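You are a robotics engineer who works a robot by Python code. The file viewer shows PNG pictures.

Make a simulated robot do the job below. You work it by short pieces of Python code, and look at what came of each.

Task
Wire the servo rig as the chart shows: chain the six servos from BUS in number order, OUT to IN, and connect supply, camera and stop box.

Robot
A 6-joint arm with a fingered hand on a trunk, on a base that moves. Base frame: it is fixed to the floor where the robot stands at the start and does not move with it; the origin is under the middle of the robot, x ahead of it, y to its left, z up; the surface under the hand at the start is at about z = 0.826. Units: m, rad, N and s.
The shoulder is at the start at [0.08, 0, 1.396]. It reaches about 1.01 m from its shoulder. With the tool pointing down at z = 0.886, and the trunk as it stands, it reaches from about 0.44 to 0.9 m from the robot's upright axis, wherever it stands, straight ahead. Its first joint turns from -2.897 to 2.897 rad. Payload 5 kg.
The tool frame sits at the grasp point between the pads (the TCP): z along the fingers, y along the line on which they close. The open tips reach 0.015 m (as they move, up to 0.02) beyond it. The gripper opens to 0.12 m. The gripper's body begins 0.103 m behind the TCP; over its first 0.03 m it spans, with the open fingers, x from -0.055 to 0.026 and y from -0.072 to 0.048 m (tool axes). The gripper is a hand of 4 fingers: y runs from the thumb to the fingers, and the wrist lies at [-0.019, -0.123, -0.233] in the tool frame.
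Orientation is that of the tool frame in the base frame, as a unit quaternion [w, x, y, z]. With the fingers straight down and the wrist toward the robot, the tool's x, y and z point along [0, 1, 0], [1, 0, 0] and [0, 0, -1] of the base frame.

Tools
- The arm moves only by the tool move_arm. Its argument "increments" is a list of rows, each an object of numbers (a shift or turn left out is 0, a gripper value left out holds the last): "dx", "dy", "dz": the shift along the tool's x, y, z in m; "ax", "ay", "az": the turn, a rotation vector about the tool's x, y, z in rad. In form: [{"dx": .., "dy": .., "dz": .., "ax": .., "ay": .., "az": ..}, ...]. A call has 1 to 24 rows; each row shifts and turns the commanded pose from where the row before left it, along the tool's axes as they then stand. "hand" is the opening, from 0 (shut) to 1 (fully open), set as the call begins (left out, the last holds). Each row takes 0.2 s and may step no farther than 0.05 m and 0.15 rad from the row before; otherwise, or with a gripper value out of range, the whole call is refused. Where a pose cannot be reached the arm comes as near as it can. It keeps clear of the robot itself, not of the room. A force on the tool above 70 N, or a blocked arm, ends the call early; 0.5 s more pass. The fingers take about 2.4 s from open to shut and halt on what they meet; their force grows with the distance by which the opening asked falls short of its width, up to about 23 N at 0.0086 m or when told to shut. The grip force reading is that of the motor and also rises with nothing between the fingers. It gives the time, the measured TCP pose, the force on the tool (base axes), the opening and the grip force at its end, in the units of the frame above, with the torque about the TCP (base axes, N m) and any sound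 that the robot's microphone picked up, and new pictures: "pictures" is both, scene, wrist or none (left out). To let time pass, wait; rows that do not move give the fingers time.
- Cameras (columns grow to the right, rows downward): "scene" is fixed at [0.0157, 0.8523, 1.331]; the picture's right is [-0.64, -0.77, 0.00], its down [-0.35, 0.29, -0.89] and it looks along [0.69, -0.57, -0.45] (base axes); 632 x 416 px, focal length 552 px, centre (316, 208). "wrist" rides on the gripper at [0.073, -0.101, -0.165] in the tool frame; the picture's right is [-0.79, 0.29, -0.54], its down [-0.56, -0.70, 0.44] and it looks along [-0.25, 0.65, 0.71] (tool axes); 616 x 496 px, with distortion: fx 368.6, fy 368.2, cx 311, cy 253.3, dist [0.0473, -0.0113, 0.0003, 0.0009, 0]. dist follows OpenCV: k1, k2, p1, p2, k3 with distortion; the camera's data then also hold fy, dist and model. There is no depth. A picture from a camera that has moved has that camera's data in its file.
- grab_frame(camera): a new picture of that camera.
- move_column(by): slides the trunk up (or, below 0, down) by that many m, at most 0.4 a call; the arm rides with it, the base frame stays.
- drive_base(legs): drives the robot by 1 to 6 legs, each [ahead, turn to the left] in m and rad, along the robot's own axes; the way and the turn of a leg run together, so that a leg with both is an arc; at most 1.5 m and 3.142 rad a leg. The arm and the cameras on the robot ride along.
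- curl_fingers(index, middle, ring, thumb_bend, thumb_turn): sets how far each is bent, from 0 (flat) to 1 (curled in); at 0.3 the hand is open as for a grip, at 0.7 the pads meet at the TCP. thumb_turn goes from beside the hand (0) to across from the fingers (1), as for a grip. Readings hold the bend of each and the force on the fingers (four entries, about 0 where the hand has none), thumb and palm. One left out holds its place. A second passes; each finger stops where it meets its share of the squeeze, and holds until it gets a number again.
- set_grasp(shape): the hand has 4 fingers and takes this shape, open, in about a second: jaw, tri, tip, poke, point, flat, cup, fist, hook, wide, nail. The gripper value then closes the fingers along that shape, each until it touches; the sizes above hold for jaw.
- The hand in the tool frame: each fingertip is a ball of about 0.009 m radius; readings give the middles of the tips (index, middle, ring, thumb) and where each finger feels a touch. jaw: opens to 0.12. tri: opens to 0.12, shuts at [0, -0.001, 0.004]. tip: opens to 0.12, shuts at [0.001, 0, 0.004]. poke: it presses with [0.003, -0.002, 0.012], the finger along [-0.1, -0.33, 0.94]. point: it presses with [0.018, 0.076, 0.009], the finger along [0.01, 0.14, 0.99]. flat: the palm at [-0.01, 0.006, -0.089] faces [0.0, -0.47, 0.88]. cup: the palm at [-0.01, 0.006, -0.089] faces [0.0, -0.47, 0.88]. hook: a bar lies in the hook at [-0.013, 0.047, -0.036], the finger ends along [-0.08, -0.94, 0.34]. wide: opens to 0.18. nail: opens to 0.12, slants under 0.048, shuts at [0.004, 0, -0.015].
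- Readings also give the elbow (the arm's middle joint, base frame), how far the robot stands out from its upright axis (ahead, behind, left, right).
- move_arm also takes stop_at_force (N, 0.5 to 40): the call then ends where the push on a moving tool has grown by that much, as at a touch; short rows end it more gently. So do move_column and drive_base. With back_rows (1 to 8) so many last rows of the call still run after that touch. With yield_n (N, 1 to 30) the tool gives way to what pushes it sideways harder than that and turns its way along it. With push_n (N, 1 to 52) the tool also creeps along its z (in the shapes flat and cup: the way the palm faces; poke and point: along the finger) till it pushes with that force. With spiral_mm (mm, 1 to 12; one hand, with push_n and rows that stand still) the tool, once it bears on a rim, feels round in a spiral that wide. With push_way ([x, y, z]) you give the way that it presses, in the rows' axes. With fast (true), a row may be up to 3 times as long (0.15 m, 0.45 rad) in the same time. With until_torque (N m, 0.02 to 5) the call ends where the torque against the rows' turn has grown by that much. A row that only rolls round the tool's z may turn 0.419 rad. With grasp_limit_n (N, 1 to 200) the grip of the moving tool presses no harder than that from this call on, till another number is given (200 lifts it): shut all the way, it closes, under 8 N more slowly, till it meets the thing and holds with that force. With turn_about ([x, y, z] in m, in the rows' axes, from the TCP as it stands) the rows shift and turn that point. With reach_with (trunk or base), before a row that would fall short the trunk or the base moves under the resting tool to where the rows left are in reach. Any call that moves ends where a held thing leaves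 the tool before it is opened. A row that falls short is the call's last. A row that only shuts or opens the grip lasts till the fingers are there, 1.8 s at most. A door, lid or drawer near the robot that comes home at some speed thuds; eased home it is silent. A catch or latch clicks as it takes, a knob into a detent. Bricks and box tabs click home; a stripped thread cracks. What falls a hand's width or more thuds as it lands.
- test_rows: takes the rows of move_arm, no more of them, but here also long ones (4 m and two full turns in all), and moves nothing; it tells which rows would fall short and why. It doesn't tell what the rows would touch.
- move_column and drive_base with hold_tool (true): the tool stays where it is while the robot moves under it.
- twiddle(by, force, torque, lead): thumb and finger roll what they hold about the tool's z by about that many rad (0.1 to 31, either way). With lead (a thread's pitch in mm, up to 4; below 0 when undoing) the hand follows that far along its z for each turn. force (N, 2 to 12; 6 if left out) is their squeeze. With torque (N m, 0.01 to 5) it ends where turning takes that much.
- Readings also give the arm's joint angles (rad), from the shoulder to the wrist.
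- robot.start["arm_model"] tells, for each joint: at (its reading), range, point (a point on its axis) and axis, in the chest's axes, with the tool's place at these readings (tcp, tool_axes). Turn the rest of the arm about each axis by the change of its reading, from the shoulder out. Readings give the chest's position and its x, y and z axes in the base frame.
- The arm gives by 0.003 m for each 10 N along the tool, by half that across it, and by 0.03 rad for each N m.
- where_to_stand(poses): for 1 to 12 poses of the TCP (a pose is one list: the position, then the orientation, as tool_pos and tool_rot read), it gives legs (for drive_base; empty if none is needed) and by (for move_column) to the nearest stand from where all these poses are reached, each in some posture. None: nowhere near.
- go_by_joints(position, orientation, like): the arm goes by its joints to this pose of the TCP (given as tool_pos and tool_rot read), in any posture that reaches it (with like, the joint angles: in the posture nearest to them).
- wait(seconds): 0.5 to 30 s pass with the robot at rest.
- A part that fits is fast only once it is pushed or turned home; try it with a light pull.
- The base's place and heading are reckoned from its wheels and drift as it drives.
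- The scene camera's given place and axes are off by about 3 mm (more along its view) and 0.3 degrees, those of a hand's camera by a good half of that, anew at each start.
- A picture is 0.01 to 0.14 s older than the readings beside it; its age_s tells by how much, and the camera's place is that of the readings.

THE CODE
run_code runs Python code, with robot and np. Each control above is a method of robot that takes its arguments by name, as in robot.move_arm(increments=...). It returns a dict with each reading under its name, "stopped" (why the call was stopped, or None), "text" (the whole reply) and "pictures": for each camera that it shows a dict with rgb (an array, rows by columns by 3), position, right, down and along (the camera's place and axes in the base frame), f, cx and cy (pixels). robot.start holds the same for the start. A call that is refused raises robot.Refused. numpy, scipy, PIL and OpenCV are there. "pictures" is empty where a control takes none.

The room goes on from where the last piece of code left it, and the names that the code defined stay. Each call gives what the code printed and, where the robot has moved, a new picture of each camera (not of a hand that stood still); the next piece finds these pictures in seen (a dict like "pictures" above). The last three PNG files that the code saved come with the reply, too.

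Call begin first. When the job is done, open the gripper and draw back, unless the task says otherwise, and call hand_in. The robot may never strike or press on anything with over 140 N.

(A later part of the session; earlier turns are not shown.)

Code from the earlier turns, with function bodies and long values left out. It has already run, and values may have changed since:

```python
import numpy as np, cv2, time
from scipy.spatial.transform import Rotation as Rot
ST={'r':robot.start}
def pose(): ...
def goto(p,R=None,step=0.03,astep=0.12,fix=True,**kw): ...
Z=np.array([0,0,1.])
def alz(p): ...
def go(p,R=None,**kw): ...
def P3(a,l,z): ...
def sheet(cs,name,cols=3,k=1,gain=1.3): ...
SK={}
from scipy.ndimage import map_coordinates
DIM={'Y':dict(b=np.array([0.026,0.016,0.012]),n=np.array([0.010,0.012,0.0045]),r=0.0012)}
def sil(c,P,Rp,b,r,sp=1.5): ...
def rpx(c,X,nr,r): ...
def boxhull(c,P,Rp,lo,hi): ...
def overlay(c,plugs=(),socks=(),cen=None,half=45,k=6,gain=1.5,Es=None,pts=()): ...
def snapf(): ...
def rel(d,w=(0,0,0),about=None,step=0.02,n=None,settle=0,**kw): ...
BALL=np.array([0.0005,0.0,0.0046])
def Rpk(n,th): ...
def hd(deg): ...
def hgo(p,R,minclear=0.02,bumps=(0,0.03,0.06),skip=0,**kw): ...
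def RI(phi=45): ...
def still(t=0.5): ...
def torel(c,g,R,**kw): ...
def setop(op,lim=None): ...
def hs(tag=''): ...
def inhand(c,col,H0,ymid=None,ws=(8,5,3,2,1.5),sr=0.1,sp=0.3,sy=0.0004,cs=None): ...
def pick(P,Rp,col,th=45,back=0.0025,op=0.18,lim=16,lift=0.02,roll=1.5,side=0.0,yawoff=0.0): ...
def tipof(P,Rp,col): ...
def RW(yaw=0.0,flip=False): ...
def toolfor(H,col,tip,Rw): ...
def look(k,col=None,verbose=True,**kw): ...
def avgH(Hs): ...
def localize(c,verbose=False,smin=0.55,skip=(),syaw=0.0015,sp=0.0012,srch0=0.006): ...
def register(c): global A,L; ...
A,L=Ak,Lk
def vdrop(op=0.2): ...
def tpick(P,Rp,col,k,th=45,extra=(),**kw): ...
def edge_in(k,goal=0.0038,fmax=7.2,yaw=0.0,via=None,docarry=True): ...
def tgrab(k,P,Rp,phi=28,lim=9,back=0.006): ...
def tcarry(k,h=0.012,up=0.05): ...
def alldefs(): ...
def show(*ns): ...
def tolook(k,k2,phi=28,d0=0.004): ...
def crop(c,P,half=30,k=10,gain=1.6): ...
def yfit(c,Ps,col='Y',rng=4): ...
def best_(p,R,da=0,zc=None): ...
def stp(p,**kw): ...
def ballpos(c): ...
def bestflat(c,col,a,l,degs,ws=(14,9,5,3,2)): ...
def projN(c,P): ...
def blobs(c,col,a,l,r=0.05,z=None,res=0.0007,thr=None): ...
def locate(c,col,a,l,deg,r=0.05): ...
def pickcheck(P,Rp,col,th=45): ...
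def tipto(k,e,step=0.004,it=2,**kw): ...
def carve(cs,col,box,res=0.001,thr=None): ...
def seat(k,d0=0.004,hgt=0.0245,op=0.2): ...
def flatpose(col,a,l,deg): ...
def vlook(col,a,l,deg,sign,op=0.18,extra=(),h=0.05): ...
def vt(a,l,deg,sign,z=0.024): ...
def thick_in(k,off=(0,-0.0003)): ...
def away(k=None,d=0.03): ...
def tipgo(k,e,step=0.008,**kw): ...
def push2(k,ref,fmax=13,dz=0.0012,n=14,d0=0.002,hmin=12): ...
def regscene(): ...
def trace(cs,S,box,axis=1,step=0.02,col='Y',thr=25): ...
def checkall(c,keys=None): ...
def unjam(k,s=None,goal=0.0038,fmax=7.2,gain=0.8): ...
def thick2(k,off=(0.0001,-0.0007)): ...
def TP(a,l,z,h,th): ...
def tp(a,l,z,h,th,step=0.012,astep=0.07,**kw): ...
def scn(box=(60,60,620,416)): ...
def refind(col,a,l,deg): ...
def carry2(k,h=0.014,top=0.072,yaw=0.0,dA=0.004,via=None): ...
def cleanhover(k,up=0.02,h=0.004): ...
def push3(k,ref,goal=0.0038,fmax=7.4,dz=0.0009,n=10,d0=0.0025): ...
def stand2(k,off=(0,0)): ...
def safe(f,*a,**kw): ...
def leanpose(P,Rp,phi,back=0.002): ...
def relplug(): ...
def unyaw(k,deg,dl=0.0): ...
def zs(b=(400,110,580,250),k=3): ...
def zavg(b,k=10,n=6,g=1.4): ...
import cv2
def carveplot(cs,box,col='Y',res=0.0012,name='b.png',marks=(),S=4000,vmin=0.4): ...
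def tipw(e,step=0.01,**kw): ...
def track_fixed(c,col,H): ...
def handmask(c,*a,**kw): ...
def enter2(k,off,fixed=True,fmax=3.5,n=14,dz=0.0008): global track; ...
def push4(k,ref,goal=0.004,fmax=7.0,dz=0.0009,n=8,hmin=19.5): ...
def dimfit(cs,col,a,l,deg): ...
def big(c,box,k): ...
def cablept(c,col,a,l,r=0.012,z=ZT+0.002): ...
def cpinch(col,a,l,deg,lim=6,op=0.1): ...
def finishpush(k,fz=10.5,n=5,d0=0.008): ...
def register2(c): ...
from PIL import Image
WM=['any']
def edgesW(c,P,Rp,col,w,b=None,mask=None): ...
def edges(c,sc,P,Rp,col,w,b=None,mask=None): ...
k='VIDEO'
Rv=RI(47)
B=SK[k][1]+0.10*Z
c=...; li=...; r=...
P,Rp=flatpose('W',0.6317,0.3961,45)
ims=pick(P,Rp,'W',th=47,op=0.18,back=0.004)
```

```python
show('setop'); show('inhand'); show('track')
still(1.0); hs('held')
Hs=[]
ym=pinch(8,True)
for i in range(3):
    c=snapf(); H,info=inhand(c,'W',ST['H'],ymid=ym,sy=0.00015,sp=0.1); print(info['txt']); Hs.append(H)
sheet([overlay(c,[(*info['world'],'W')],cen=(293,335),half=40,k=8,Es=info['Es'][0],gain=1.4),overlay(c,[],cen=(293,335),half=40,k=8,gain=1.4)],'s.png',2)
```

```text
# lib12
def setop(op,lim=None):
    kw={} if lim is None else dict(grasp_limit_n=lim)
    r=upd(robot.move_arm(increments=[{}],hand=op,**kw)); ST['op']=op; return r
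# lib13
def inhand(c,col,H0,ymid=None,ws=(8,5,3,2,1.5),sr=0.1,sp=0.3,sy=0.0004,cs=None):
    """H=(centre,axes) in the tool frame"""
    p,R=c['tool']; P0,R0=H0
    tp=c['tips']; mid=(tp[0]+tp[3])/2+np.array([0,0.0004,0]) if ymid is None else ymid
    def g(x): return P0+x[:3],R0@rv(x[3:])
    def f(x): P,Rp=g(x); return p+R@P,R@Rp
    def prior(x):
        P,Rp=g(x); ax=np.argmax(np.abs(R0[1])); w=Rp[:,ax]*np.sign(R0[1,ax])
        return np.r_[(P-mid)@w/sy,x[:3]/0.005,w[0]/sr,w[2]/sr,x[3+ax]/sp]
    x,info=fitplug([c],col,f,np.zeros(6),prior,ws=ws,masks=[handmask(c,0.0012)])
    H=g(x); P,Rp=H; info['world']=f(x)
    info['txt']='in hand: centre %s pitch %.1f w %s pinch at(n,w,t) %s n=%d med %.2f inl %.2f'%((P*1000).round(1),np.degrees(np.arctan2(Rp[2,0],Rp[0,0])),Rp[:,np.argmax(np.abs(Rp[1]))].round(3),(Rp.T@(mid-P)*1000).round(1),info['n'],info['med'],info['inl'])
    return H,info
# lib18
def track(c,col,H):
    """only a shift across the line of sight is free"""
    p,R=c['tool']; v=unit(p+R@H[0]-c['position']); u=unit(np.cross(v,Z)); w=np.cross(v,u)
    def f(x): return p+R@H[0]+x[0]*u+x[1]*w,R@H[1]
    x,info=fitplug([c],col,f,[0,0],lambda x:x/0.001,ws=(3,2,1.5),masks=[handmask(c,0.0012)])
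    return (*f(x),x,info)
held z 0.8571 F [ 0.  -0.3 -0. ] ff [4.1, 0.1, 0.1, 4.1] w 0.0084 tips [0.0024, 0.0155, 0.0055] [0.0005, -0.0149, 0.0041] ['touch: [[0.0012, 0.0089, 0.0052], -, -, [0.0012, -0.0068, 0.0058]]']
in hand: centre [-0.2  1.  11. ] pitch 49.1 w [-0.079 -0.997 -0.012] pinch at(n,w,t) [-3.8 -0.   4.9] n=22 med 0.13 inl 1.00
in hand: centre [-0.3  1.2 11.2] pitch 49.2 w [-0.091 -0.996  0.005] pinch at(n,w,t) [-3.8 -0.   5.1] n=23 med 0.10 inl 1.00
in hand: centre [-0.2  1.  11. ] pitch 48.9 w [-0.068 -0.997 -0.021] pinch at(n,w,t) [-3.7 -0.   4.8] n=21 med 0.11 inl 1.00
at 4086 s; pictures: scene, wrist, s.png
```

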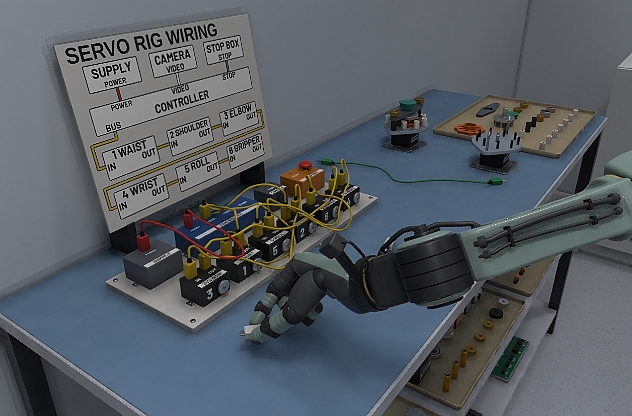

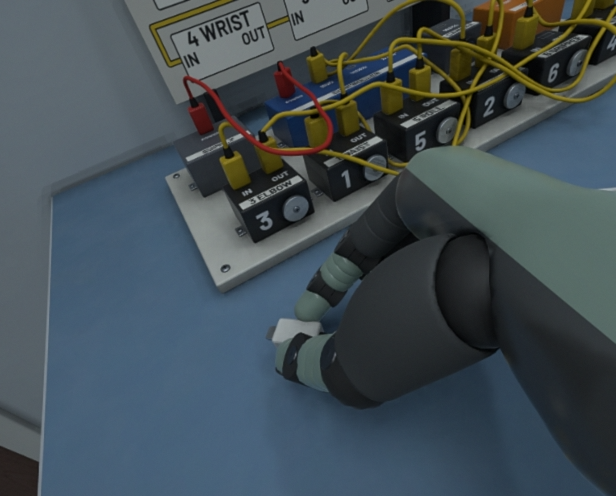

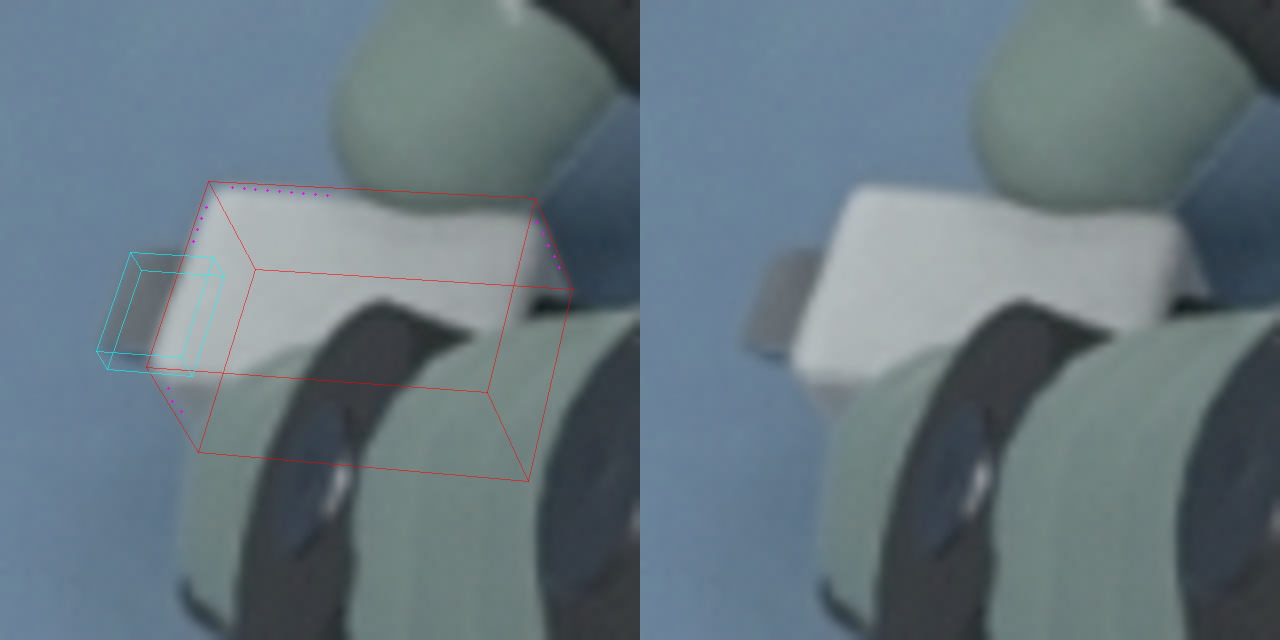

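```python
show('sil'); show('eres')
NOSE=[True]
def _edgepts(c,s,nr,uv,w,skipf,dmin=22,mode=None):
    mode=mode or WM[0]
    ts=np.arange(-w-2,w+2.01,0.25); G=uv[:,None]+ts[None,:,None]*nr[:,None]
    a=c['rgb'].astype(np.float32); tg=np.stack([-nr[:,1],nr[:,0]],1)
    pr=np.mean([np.stack([map_coordinates(a[...,j],[G[...,1]+o*tg[:,1:2],G[...,0]+o*tg[:,:1]],order=1,mode='nearest') for j in range(3)],-1) for o in (-0.6,0,0.6)],0)
    out=[]; wt=np.exp(-(ts[6:-6]/(1.5*w))**2)
    for k in range(len(s)):
        if not(3<uv[k,0]<a.shape[1]-4 and 3<uv[k,1]<a.shape[0]-4) or skipf(k): continue
        p=pr[k]; br=p.mean(1); rb=p[:,0]/(p[:,2]+1)
        neutral=(rb>0.78)&(rb<1.08)&(br>24); blue=rb<0.74
        ok=neutral[:-12]&blue[12:]&(rb[:-12]-rb[12:]>0.09)
        if ok.any(): g=np.where(ok,(rb[:-12]-rb[12:])*wt,-1); i=int(g.argmax())
        elif mode=='any':
            d=np.linalg.norm(p[:-12]-p[12:],axis=1); ok=neutral[:-12]&(d>dmin)
            if not ok.any(): continue
            g=np.where(ok,d*wt,-1); i=int(g.argmax())
        else: continue
        seg=p[i:i+13]; dv=seg[0]-seg[12]; f=(seg-seg[12])@dv/(dv@dv); j=np.where((f[:-1]>=0.5)&(f[1:]<0.5))[0]
        if len(j)==0: continue
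        j=j[0]; t=ts[i+j]+0.25*(f[j]-0.5)/(f[j]-f[j+1]); out.append((s[k],nr[k],uv[k]+t*nr[k]))
    return out
def edgesW(c,P,Rp,col,w,b=None,mask=None):
    D=DIM[col]; b=D['b'] if b is None else b; r=D['r']; nn=D['n']
    s,nr=sil(c,P,Rp,b,r); X=P+(s*(b/2-r))@Rp.T; uv=rpx(c,X,nr,r)
    vn=Rp.T@(c['position']-P)
    polys=[boxhull(c,P,Rp,[b[0]/2,-nn[1]/2,-nn[2]/2],[b[0]/2+nn[0],nn[1]/2,nn[2]/2])]
    if vn[0]<-b[0]/2: polys.append(boxhull(c,P,Rp,[-b[0]/2-0.015,-0.003,-0.003],[-b[0]/2,0.003,0.003]))
    def msk(u): return mask is not None and mask[int(round(u[1])),int(round(u[0]))]
    out=_edgepts(c,s,nr,uv,w,lambda k: msk(uv[k]) or any(cv2.pointPolygonTest(pl,(float(uv[k,0]),float(uv[k,1])),True)>-1 for pl in polys))
    if NOSE[0] and w<=3:
        bn=np.array([2*nn[0]+0.0004,nn[1],nn[2]]); off=np.array([b[0]/2,0,0]); Pn=P+Rp@off
        s2,nr2=sil(c,Pn,Rp,bn,r); loc=off+s2*(bn/2-r); uv2=rpx(c,P+loc@Rp.T,nr2,r); hull=boxhull(c,P,Rp,list(-b/2),list(b/2))
        out+=_edgepts(c,loc/(b/2-r),nr2,uv2,min(w,2),lambda k: msk(uv2[k]) or loc[k,0]<b[0]/2 or cv2.pointPolygonTest(hull,(float(uv2[k,0]),float(uv2[k,1])),True)>-1.5,dmin=16)
    if not out: return None
    return [np.array([o[i] for o in out]) for i in range(3)]
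Hs=[]
for i in range(3):
    c=snapf(); H,info=inhand(c,'W',ST['H'],ymid=ym,sy=0.00015,sp=0.1); print(info['txt'],(tipof(*H,'W')*1000).round(2)); Hs.append(H)
sheet([overlay(c,[(*info['world'],'W')],cen=(293,335),half=40,k=8,Es=info['Es'][0],gain=1.4),overlay(c,[],cen=(293,335),half=40,k=8,gain=1.4)],'s.png',2)
```

```text
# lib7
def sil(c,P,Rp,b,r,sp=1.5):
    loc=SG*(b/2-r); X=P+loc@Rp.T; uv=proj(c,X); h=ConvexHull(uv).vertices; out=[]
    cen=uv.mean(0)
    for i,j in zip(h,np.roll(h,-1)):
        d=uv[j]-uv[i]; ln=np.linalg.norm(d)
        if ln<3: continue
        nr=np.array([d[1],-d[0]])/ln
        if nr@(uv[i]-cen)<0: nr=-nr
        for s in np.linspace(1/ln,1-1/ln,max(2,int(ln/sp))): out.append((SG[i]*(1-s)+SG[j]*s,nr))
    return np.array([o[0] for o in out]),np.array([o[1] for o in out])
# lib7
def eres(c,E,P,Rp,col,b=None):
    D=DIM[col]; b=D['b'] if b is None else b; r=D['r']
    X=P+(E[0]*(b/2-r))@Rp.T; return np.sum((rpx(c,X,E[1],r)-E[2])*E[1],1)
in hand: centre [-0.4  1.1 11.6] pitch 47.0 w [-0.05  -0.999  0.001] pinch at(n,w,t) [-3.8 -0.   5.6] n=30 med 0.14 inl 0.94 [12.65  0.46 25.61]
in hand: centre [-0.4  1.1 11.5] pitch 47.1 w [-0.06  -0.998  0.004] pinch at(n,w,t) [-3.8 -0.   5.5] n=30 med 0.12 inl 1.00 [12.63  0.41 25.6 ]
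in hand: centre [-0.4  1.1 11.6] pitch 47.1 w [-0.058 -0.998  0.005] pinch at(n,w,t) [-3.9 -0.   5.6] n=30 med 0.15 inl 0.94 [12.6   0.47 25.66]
at 4086 s; pictures: s.png
```

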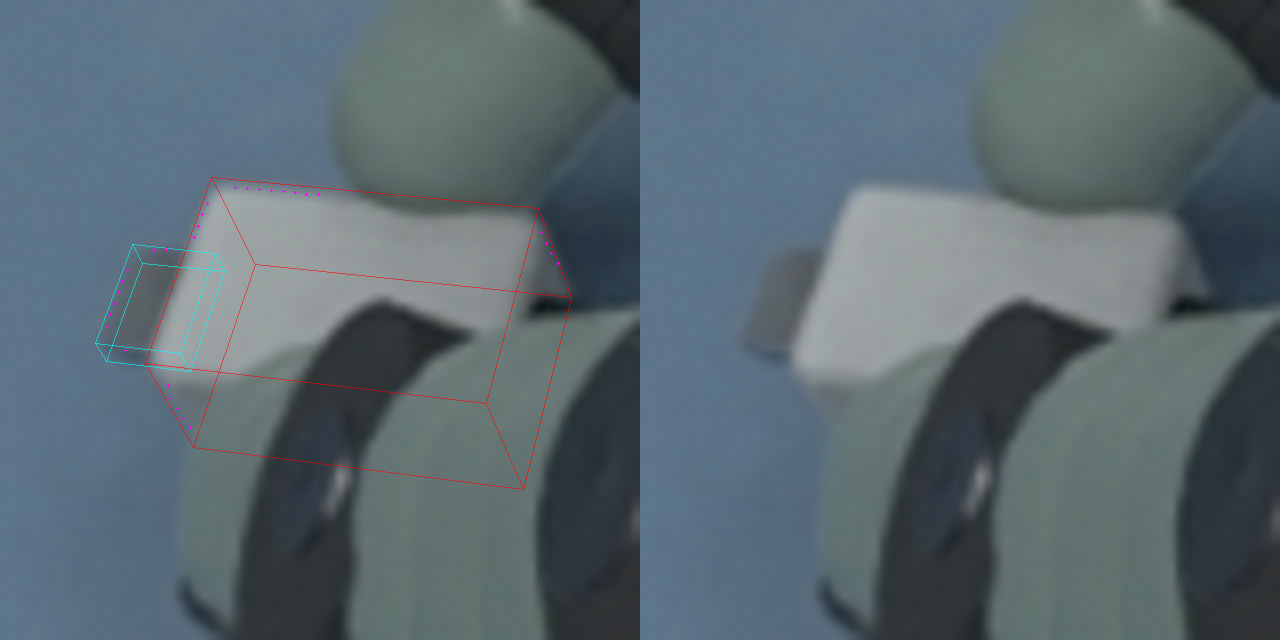

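```python
ST['H']=avgH(Hs); ST['tether']=True; k='VIDEO'; ST['Rw']=RW(0); ST['heard']=[]
go(pose()[0]+0.07*Z,step=0.015)
p,R=toolfor(ST['H'],'W',SK[k][1]+0.09*Z,ST['Rw'])
hgo(P3(0.62,0.30,1.02),Rpk(hd(110),0),step=0.016,astep=0.08); ims=[zs((150,100,450,380),2)]; hs('a')
hgo(P3(0.72,0.21,1.03),R,step=0.016,astep=0.08); ims.append(zs((150,100,450,380),2)); hs('b')
hgo(p,R,step=0.012,bumps=(0,)); still(); ims.append(zs((150,100,450,380),2)); hs('c')
c=snapf(); register(c)
sheet(ims,'s.png',3)
```

```text
a z 1.0187 F [-0.2  0.1  0.1] ff [4.1, 0.0, 0.0, 4.1] w 0.0084 tips [0.0024, 0.0155, 0.0055] [0.0005, -0.0149, 0.0041] ['touch: [[0.0018, 0.0087, 0.0052], -, -, [0.0013, -0.0066, 0.005]]']
b z 1.0305 F [ 0.   0.2 -0.4] ff [4.1, 0.0, 0.0, 4.0] w 0.0084 tips [0.0024, 0.0155, 0.0055] [0.0005, -0.0149, 0.0041] ['touch: [[0.0008, 0.0092, 0.0052], -, -, [0.0012, -0.0071, 0.0054]]']
c z 0.9872 F [-0.3  0.2  0.4] ff [4.4, 0.1, 0.1, 4.3] w 0.0076 tips [0.0024, 0.0164, 0.0056] [0.0005, -0.0149, 0.0041] ['touch: [[0.0027, 0.0087, 0.0054], -, -, [0.0014, -0.0075, 0.0048]]']
loc [ 0.1 -0.1  1. ] rot [ 0.4 -0.7  2.9] sd [0.17 0.13 0.14] n 14 med err 0.08 max 0.22
at 4106 s; pictures: scene, wrist, s.png
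```

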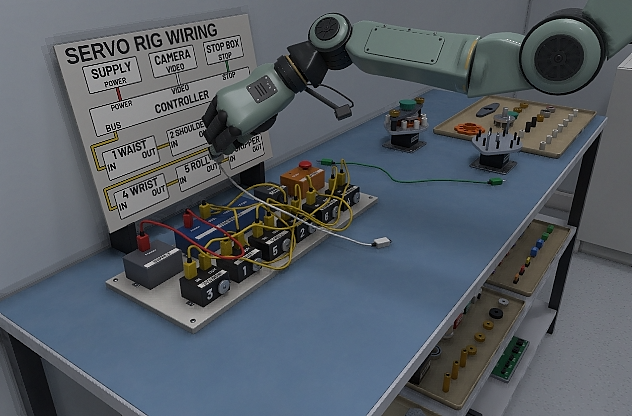

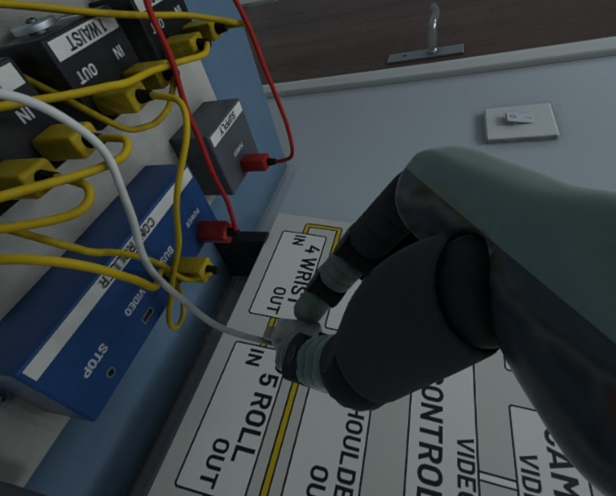

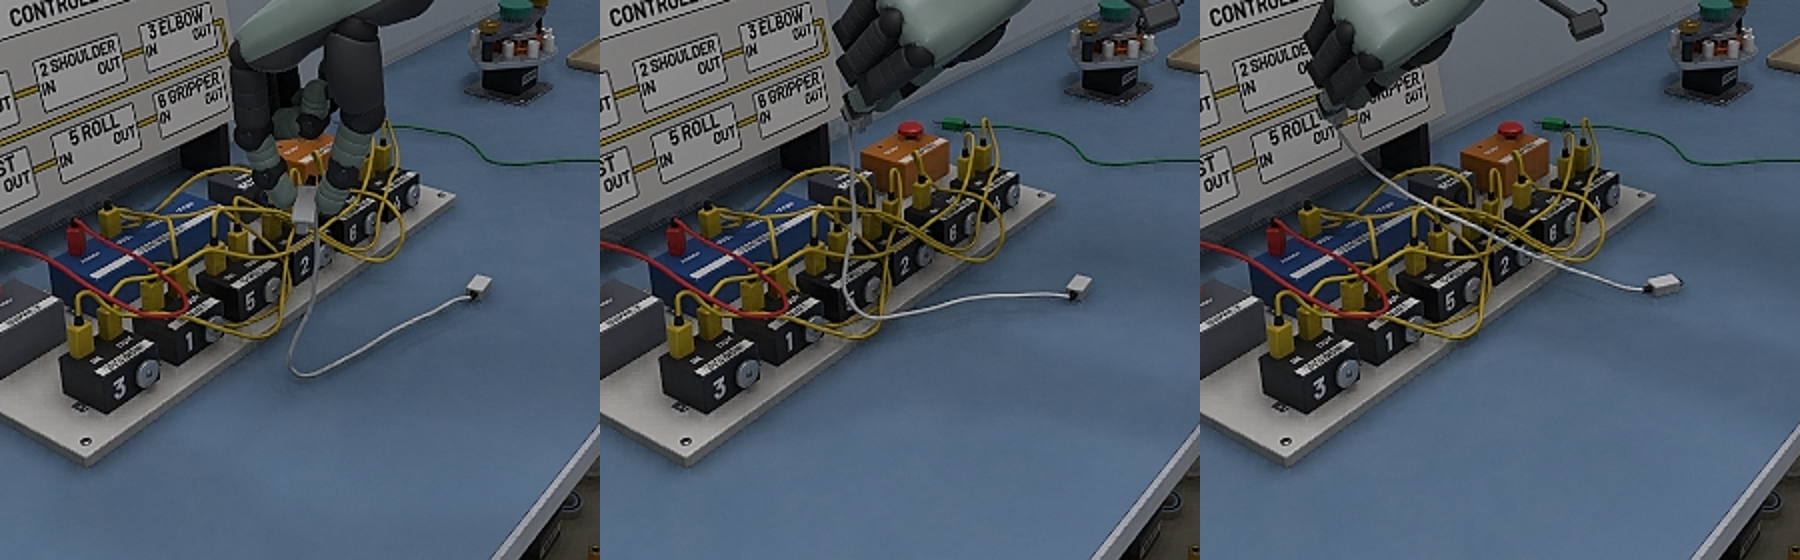

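```python
WM[0]='any'
o=look(k,sp=0.1,np_=4)
c=o['c']
sheet([overlay(c,[],cen=(270,325),half=60,k=5,gain=2.0),o['im'],zavg((195,115,255,195),8)],'s.png',3)
```

```text
VIDEO tip-socket (A,L,Z) [-0.51 -3.41 87.17] tilt [-3.2  3.8  2.3] | socks 14 sd [0.15 0.13 0.13] | in hand: centre [ 0.6  1.1 12.3] pitch 43.4 w [-0.123 -0.992 -0.001] pinch at(n,w,t) [-4.5 -0.   5.7] n=34 med 0.17 inl 0.83
at 4107 s; pictures: scene, wrist, s.png
```

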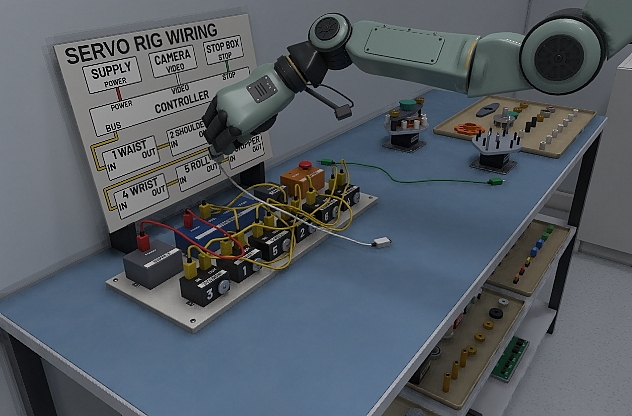

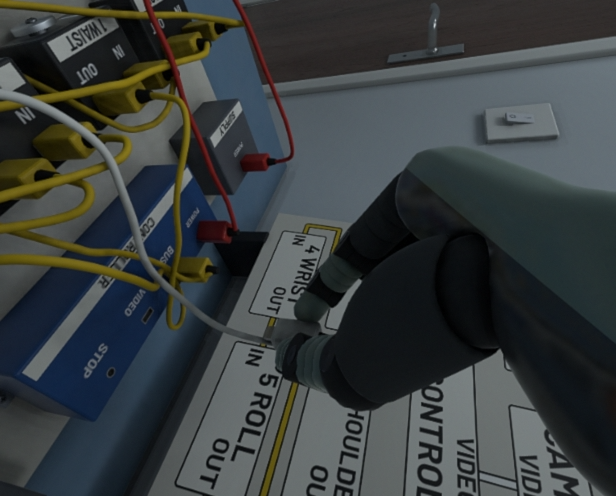

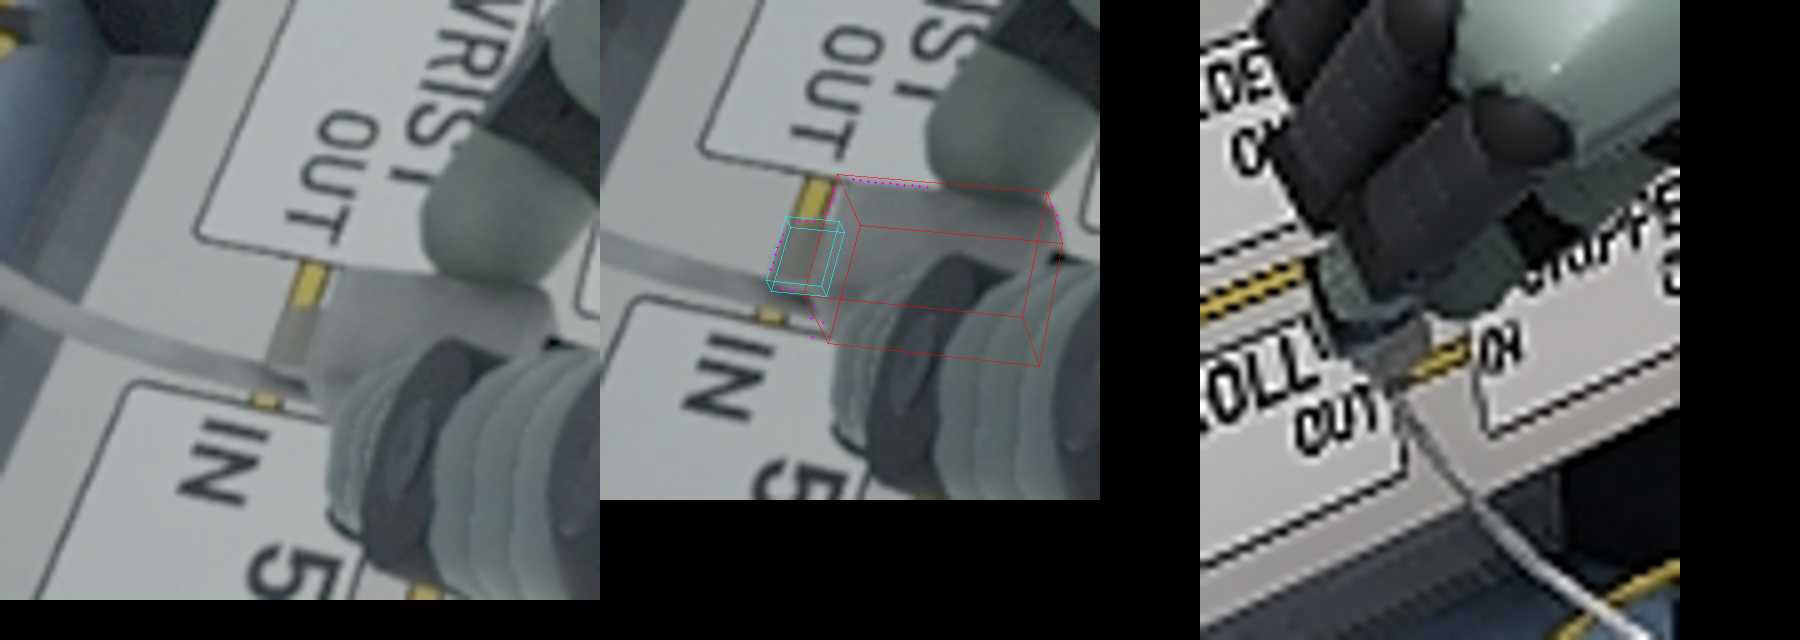

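```python
ST['H']=o['H']; ims=[]
for da,dl,h in ((0.005,-0.03,0.08),(0.008,-0.035,0.05),(0.008,-0.035,0.028)):
    p,R=toolfor(ST['H'],'W',SK[k][1]+h*Z+dl*L+da*A,ST['Rw']); r=torel(c,p,R,step=0.006,settle=1,stop_at_force=2.0); F=still()
    c,li=localize(snapf()); print(r['stopped'],alz(F).round(1),li['n']); ims.append(overlay(c,[],[k,'STOP'],cen=(240,310),half=110,k=3,gain=1.8))
    if r['stopped']: break
hs('h')
sheet(ims,'s.png',3)
```

```text
None [-0.1 -0.1  0.2] 11
None [-0.3  0.1  0.4] 11
None [ 0.4  0.1 -0.3] 8
h z 0.9267 F [0.1 0.2 0. ] ff [4.2, 0.0, 0.0, 4.2] w 0.0075 tips [0.0013, 0.0156, 0.006] [0.0013, -0.0166, 0.0039] ['touch: [[0.0007, 0.0081, 0.0058], -, -, [0.0006, -0.0074, 0.0048]]']
at 4114 s; pictures: scene, wrist, s.png
```

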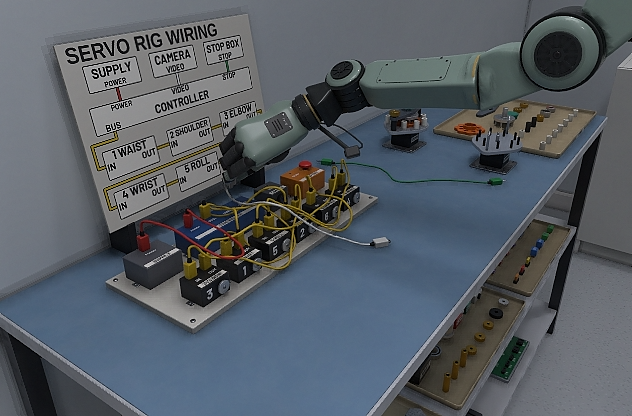

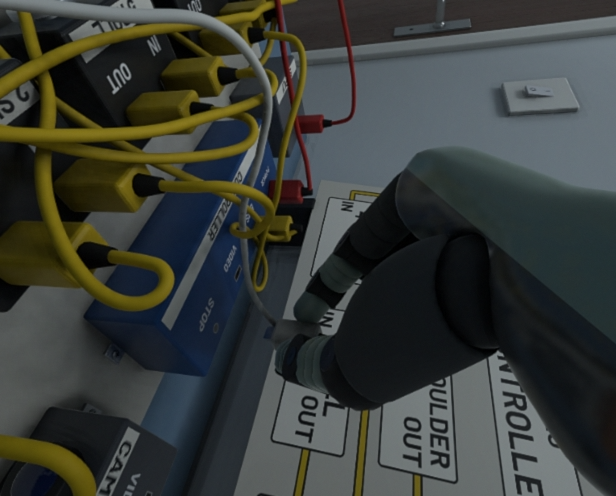

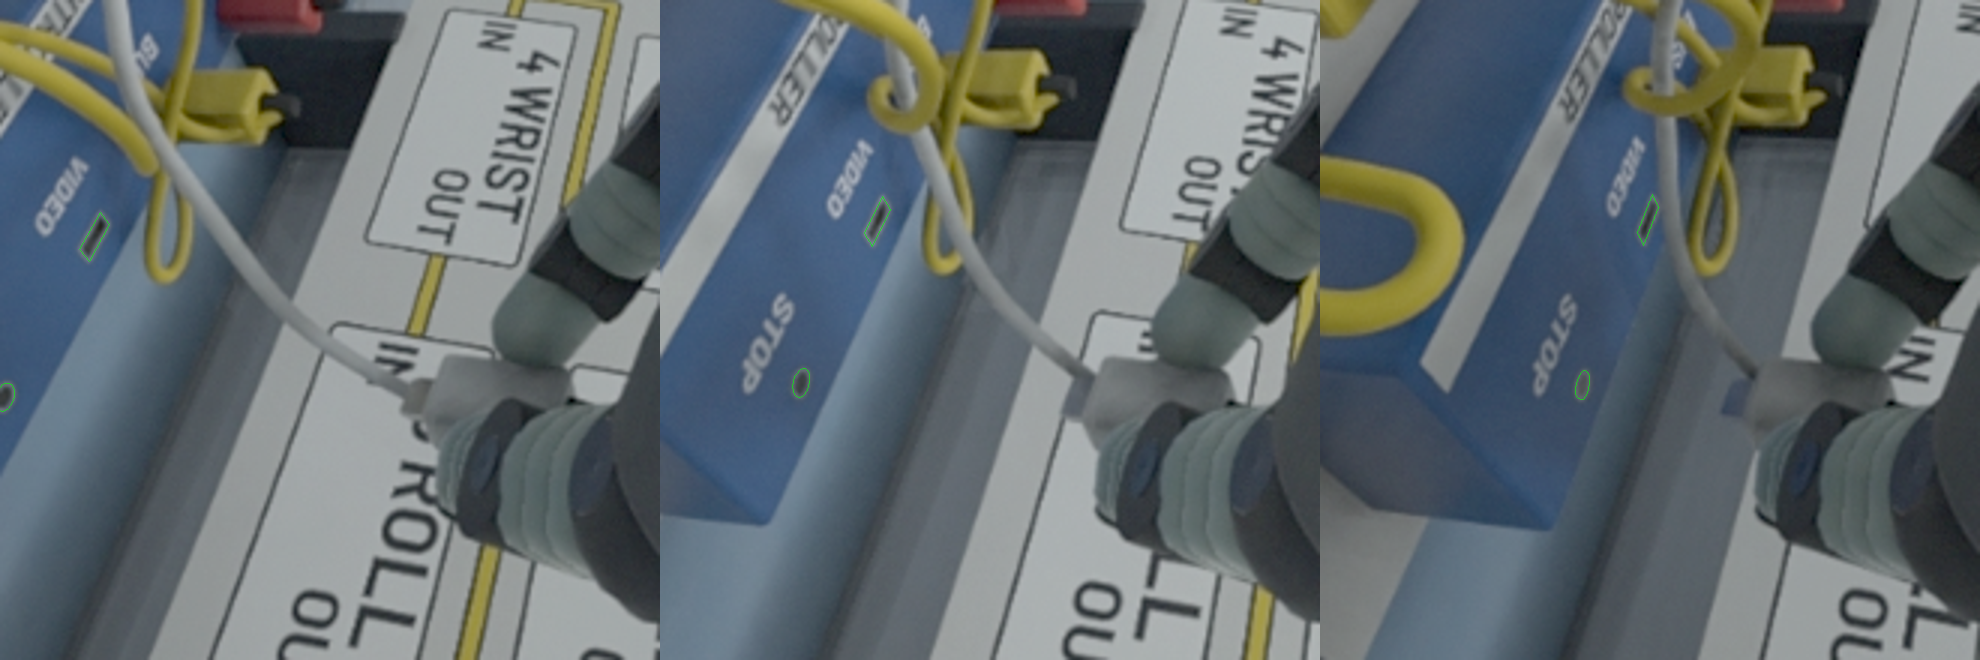

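```python
ims=[]
o=look(k,sp=0.06,np_=3); c=o['c']
if o['info']['n']>22 and o['info']['inl']>0.8: ST['H']=o['H']
for da,dl,h in ((0.002,-0.028,0.010),(0.0,-0.012,0.008),(0.0,0.0,0.007)):
    p,R=toolfor(ST['H'],'W',SK[k][1]+h*Z+dl*L+da*A,ST['Rw']); r=torel(c,p,R,step=0.004,settle=1,stop_at_force=2.0); F=still()
    c,li=localize(snapf()); print(r['stopped'],alz(F).round(1),li['n']); ims.append(overlay(c,[],[k],cen=(272,315),half=55,k=6,gain=2.4))
    if r['stopped']: break
hs('h')
sheet(ims,'s.png',3)
```

```text
VIDEO tip-socket (A,L,Z) [  8.07 -36.56  27.16] tilt [-0.3 -0.1 -3. ] | socks 8 sd [0.08 0.14 0.11] | in hand: centre [-0.   0.6 11.9] pitch 43.6 w [-0.087 -0.995 -0.043] pinch at(n,w,t) [-3.8 -0.   5.8] n=17 med 0.15 inl 0.94
None [-0.2 -0.4 -0.2] 7
None [-0.   0.2 -0.1] 7
None [0.3 0.3 0.1] 8
h z 0.9078 F [0.2 0.2 0.2] ff [4.1, 0.1, 0.0, 4.1] w 0.0075 tips [0.0013, 0.0156, 0.006] [0.0013, -0.0166, 0.0039] ['touch: [[0.0015, 0.008, 0.0058], -, -, [0.0012, -0.0082, 0.0047]]']
at 4120 s; pictures: scene, wrist, s.png
```

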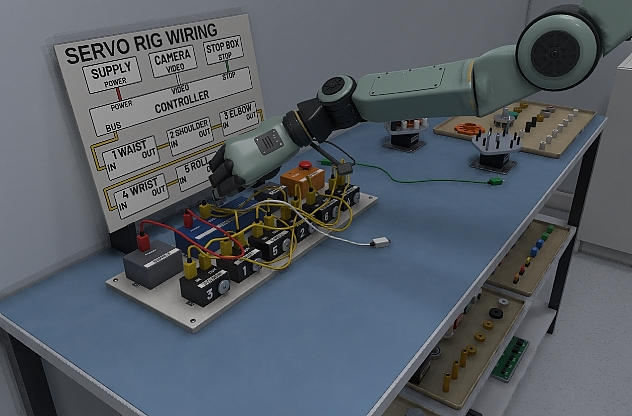

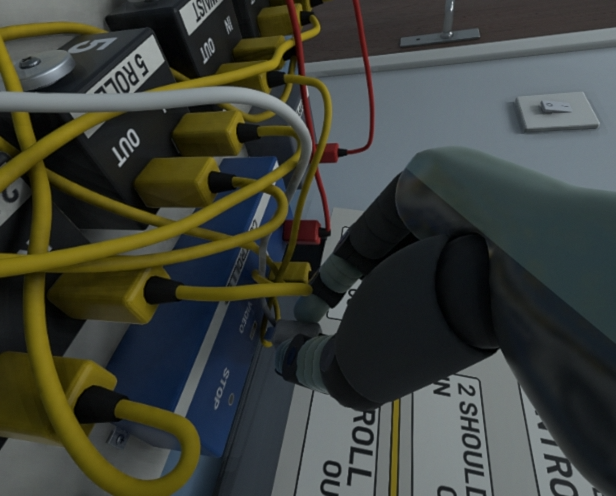

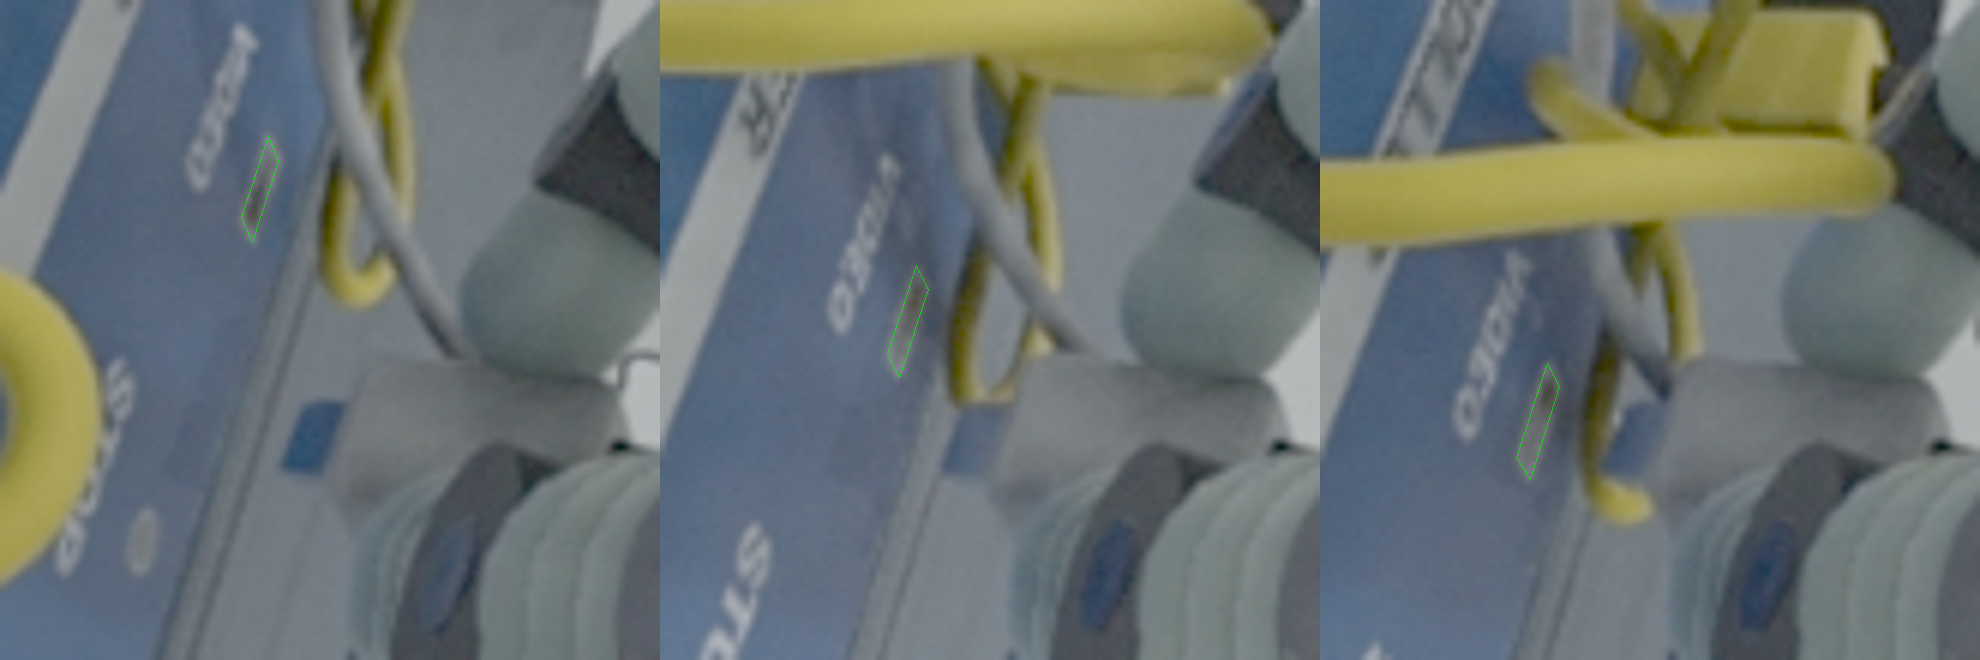

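```python
def snapavg(n=5):
    cs=[snapf() for i in range(n)]; a=np.mean([cc['rgb'].astype(np.float32) for cc in cs],0); c=dict(cs[-1]); c['rgb']=np.clip(a,0,255); return c
def enh(c,cen,half=36,k=9,lo=25,hi=110,plugs=(),socks=(),Es=None):
    c2=dict(c); c2['rgb']=np.clip((c['rgb'].astype(np.float32)-lo)*255/(hi-lo),0,255).astype(np.uint8); return overlay(c2,plugs,socks,cen=cen,half=half,k=k,gain=1.0,Es=Es)
_src=None
def edgesW(c,P,Rp,col,w,b=None,mask=None):
    D=DIM[col]; b=D['b'] if b is None else b; r=D['r']; nn=D['n']
    s,nr=sil(c,P,Rp,b,r); X=P+(s*(b/2-r))@Rp.T; uv=rpx(c,X,nr,r)
    vn=Rp.T@(c['position']-P)
    polys=[boxhull(c,P,Rp,[b[0]/2,-nn[1]/2,-nn[2]/2],[b[0]/2+nn[0],nn[1]/2,nn[2]/2])]
    if vn[0]<-b[0]/2: polys.append(boxhull(c,P,Rp,[-b[0]/2-0.015,-0.003,-0.003],[-b[0]/2,0.003,0.003]))
    def msk(u): return mask is not None and mask[int(round(u[1])),int(round(u[0]))]
    out=_edgepts(c,s,nr,uv,w,lambda k: msk(uv[k]) or any(cv2.pointPolygonTest(pl,(float(uv[k,0]),float(uv[k,1])),True)>-1 for pl in polys),dmin=DMIN[0])
    if NOSE[0] and w<=3:
        bn=np.array([2*nn[0]+0.0004,nn[1],nn[2]]); off=np.array([b[0]/2,0,0]); Pn=P+Rp@off
        s2,nr2=sil(c,Pn,Rp,bn,r,sp=1.0); loc=off+s2*(bn/2-r); uv2=rpx(c,P+loc@Rp.T,nr2,r); hull=boxhull(c,P,Rp,list(-b/2),list(b/2))
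        out+=_anyedge(c,loc/(b/2-r),nr2,uv2,min(w,2),lambda k: msk(uv2[k]) or loc[k,0]<b[0]/2 or cv2.pointPolygonTest(hull,(float(uv2[k,0]),float(uv2[k,1])),True)>-1.0,dmin=12)
    if not out: return None
    return [np.array([o[i] for o in out]) for i in range(3)]
def _anyedge(c,s,nr,uv,w,skipf,dmin=12):
    ts=np.arange(-w-2,w+2.01,0.25); G=uv[:,None]+ts[None,:,None]*nr[:,None]; a=c['rgb'].astype(np.float32)
    pr=np.stack([map_coordinates(a[...,j],[G[...,1],G[...,0]],order=1,mode='nearest') for j in range(3)],-1)
    out=[]; wt=np.exp(-(ts[5:-5]/(1.0*w))**2)
    for k in range(len(s)):
        if skipf(k): continue
        p=pr[k]; d=np.linalg.norm(p[:-10]-p[10:],axis=1); ok=(d>dmin)&((p[:-10,0]+p[:-10,1])/2-p[:-10,2]<6)
        if not ok.any(): continue
        i=int(np.where(ok,d*wt,-1).argmax()); seg=p[i:i+11]; dv=seg[0]-seg[10]; f=(seg-seg[10])@dv/(dv@dv); j=np.where((f[:-1]>=0.5)&(f[1:]<0.5))[0]
        if len(j)==0: continue
        j=j[0]; out.append((s[k],nr[k],uv[k]+(ts[i+j]+0.25*(f[j]-0.5)/(f[j]-f[j+1]))*nr[k]))
    return out
DMIN=[9]
ym=pinch(8,True); c,li=localize(snapavg(6))
H,info=inhand(c,'W',ST['H'],ymid=ym,sy=0.00015,sp=0.04,ws=(3,2,1.5)); print(info['txt']); P,Rp=info['world']
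print((alz(tipof(P,Rp,'W')-SK[k][1])*1000).round(2),np.degrees(alz(Rot.from_matrix(Rp@RW().T).as_rotvec())).round(1))
sheet([enh(c,(288,333)),enh(c,(288,333),plugs=[(P,Rp,'W')],socks=[k],Es=info['Es'][0])],'s.png',2)
```

```text
in hand: centre [ 0.1  0.2 11.8] pitch 41.0 w [-0.133 -0.991  0.005] pinch at(n,w,t) [-3.1 -0.   5.7] n=40 med 0.20 inl 0.88
[-0.42 -1.73  7.8 ] [0.  2.8 1. ]
at 4123 s; pictures: scene, wrist, s.png
```

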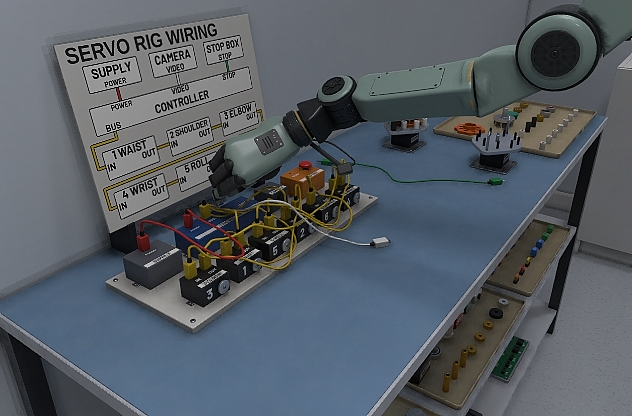

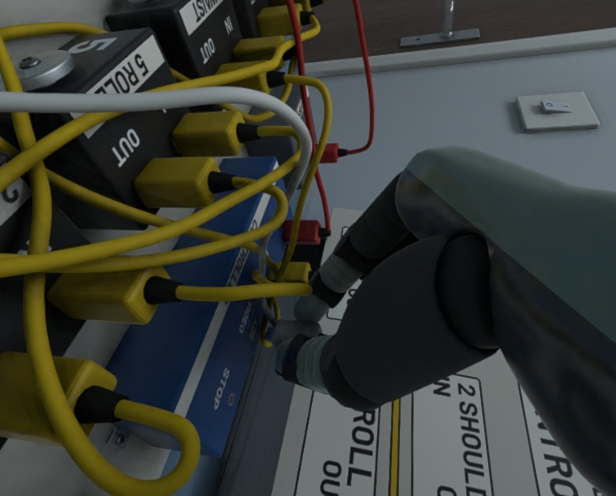

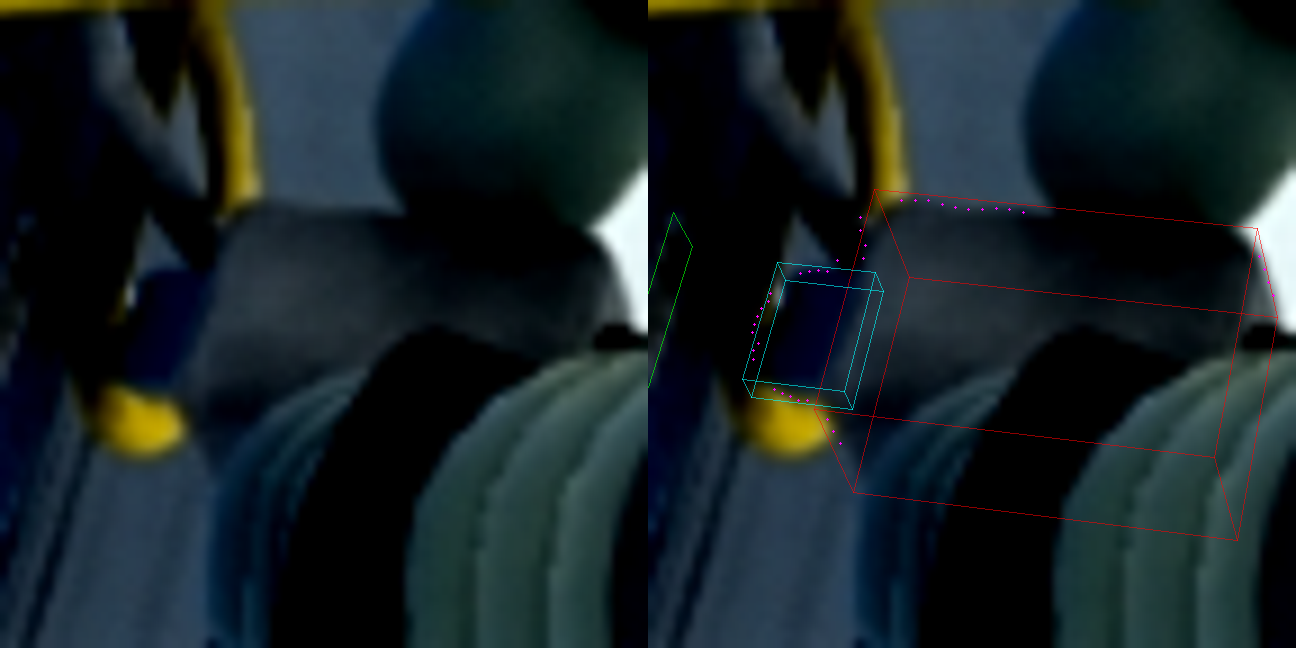

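```python
ST['H']=H
p,R=toolfor(ST['H'],'W',SK[k][1]+0.009*Z-0.022*L,ST['Rw']); r=torel(c,p,R,step=0.004,settle=2,stop_at_force=2.0); still()
ym=pinch(10,True); Hs=[]
for i in range(2):
    c,li=localize(snapavg(5))
    H,info=inhand(c,'W',ST['H'],ymid=ym,sy=0.00015,sp=0.06,ws=(3,2,1.5,1.5)); print(info['txt']); P,Rp=info['world']; Hs.append(H)
    print((alz(tipof(P,Rp,'W')-SK[k][1])*1000).round(2),np.degrees(alz(Rot.from_matrix(Rp@RW().T).as_rotvec())).round(1),(tipof(*H,'W')*1000).round(2),np.sqrt(np.diag(info['cov'])).round(4))
sheet([enh(c,(288,333),lo=10,hi=90),enh(c,(288,333),lo=10,hi=90,plugs=[(P,Rp,'W')],socks=[k],Es=info['Es'][0])],'s.png',2)
```

```text
in hand: centre [-0.2 -0.4 11. ] pitch 41.3 w [-0.01  -0.999 -0.038] pinch at(n,w,t) [-2.5  0.   5.1] n=27 med 0.12 inl 0.89
[ -0.71 -20.65  10.36] [ 3.8 -0.5 -6.4] [14.26 -0.99 23.61] [0.0003 0.0003 0.0005 0.0534 0.027  0.0169]
in hand: centre [-0.  -0.3 11.1] pitch 42.8 w [-0.009 -1.    -0.024] pinch at(n,w,t) [-2.9  0.   5.1] n=26 med 0.14 inl 0.81
[ -0.16 -20.42  10.17] [ 4.3 -2.  -5.8] [14.08 -0.73 24.15] [0.0003 0.0003 0.0006 0.0546 0.0279 0.0169]
at 4128 s; pictures: scene, wrist, s.png
```

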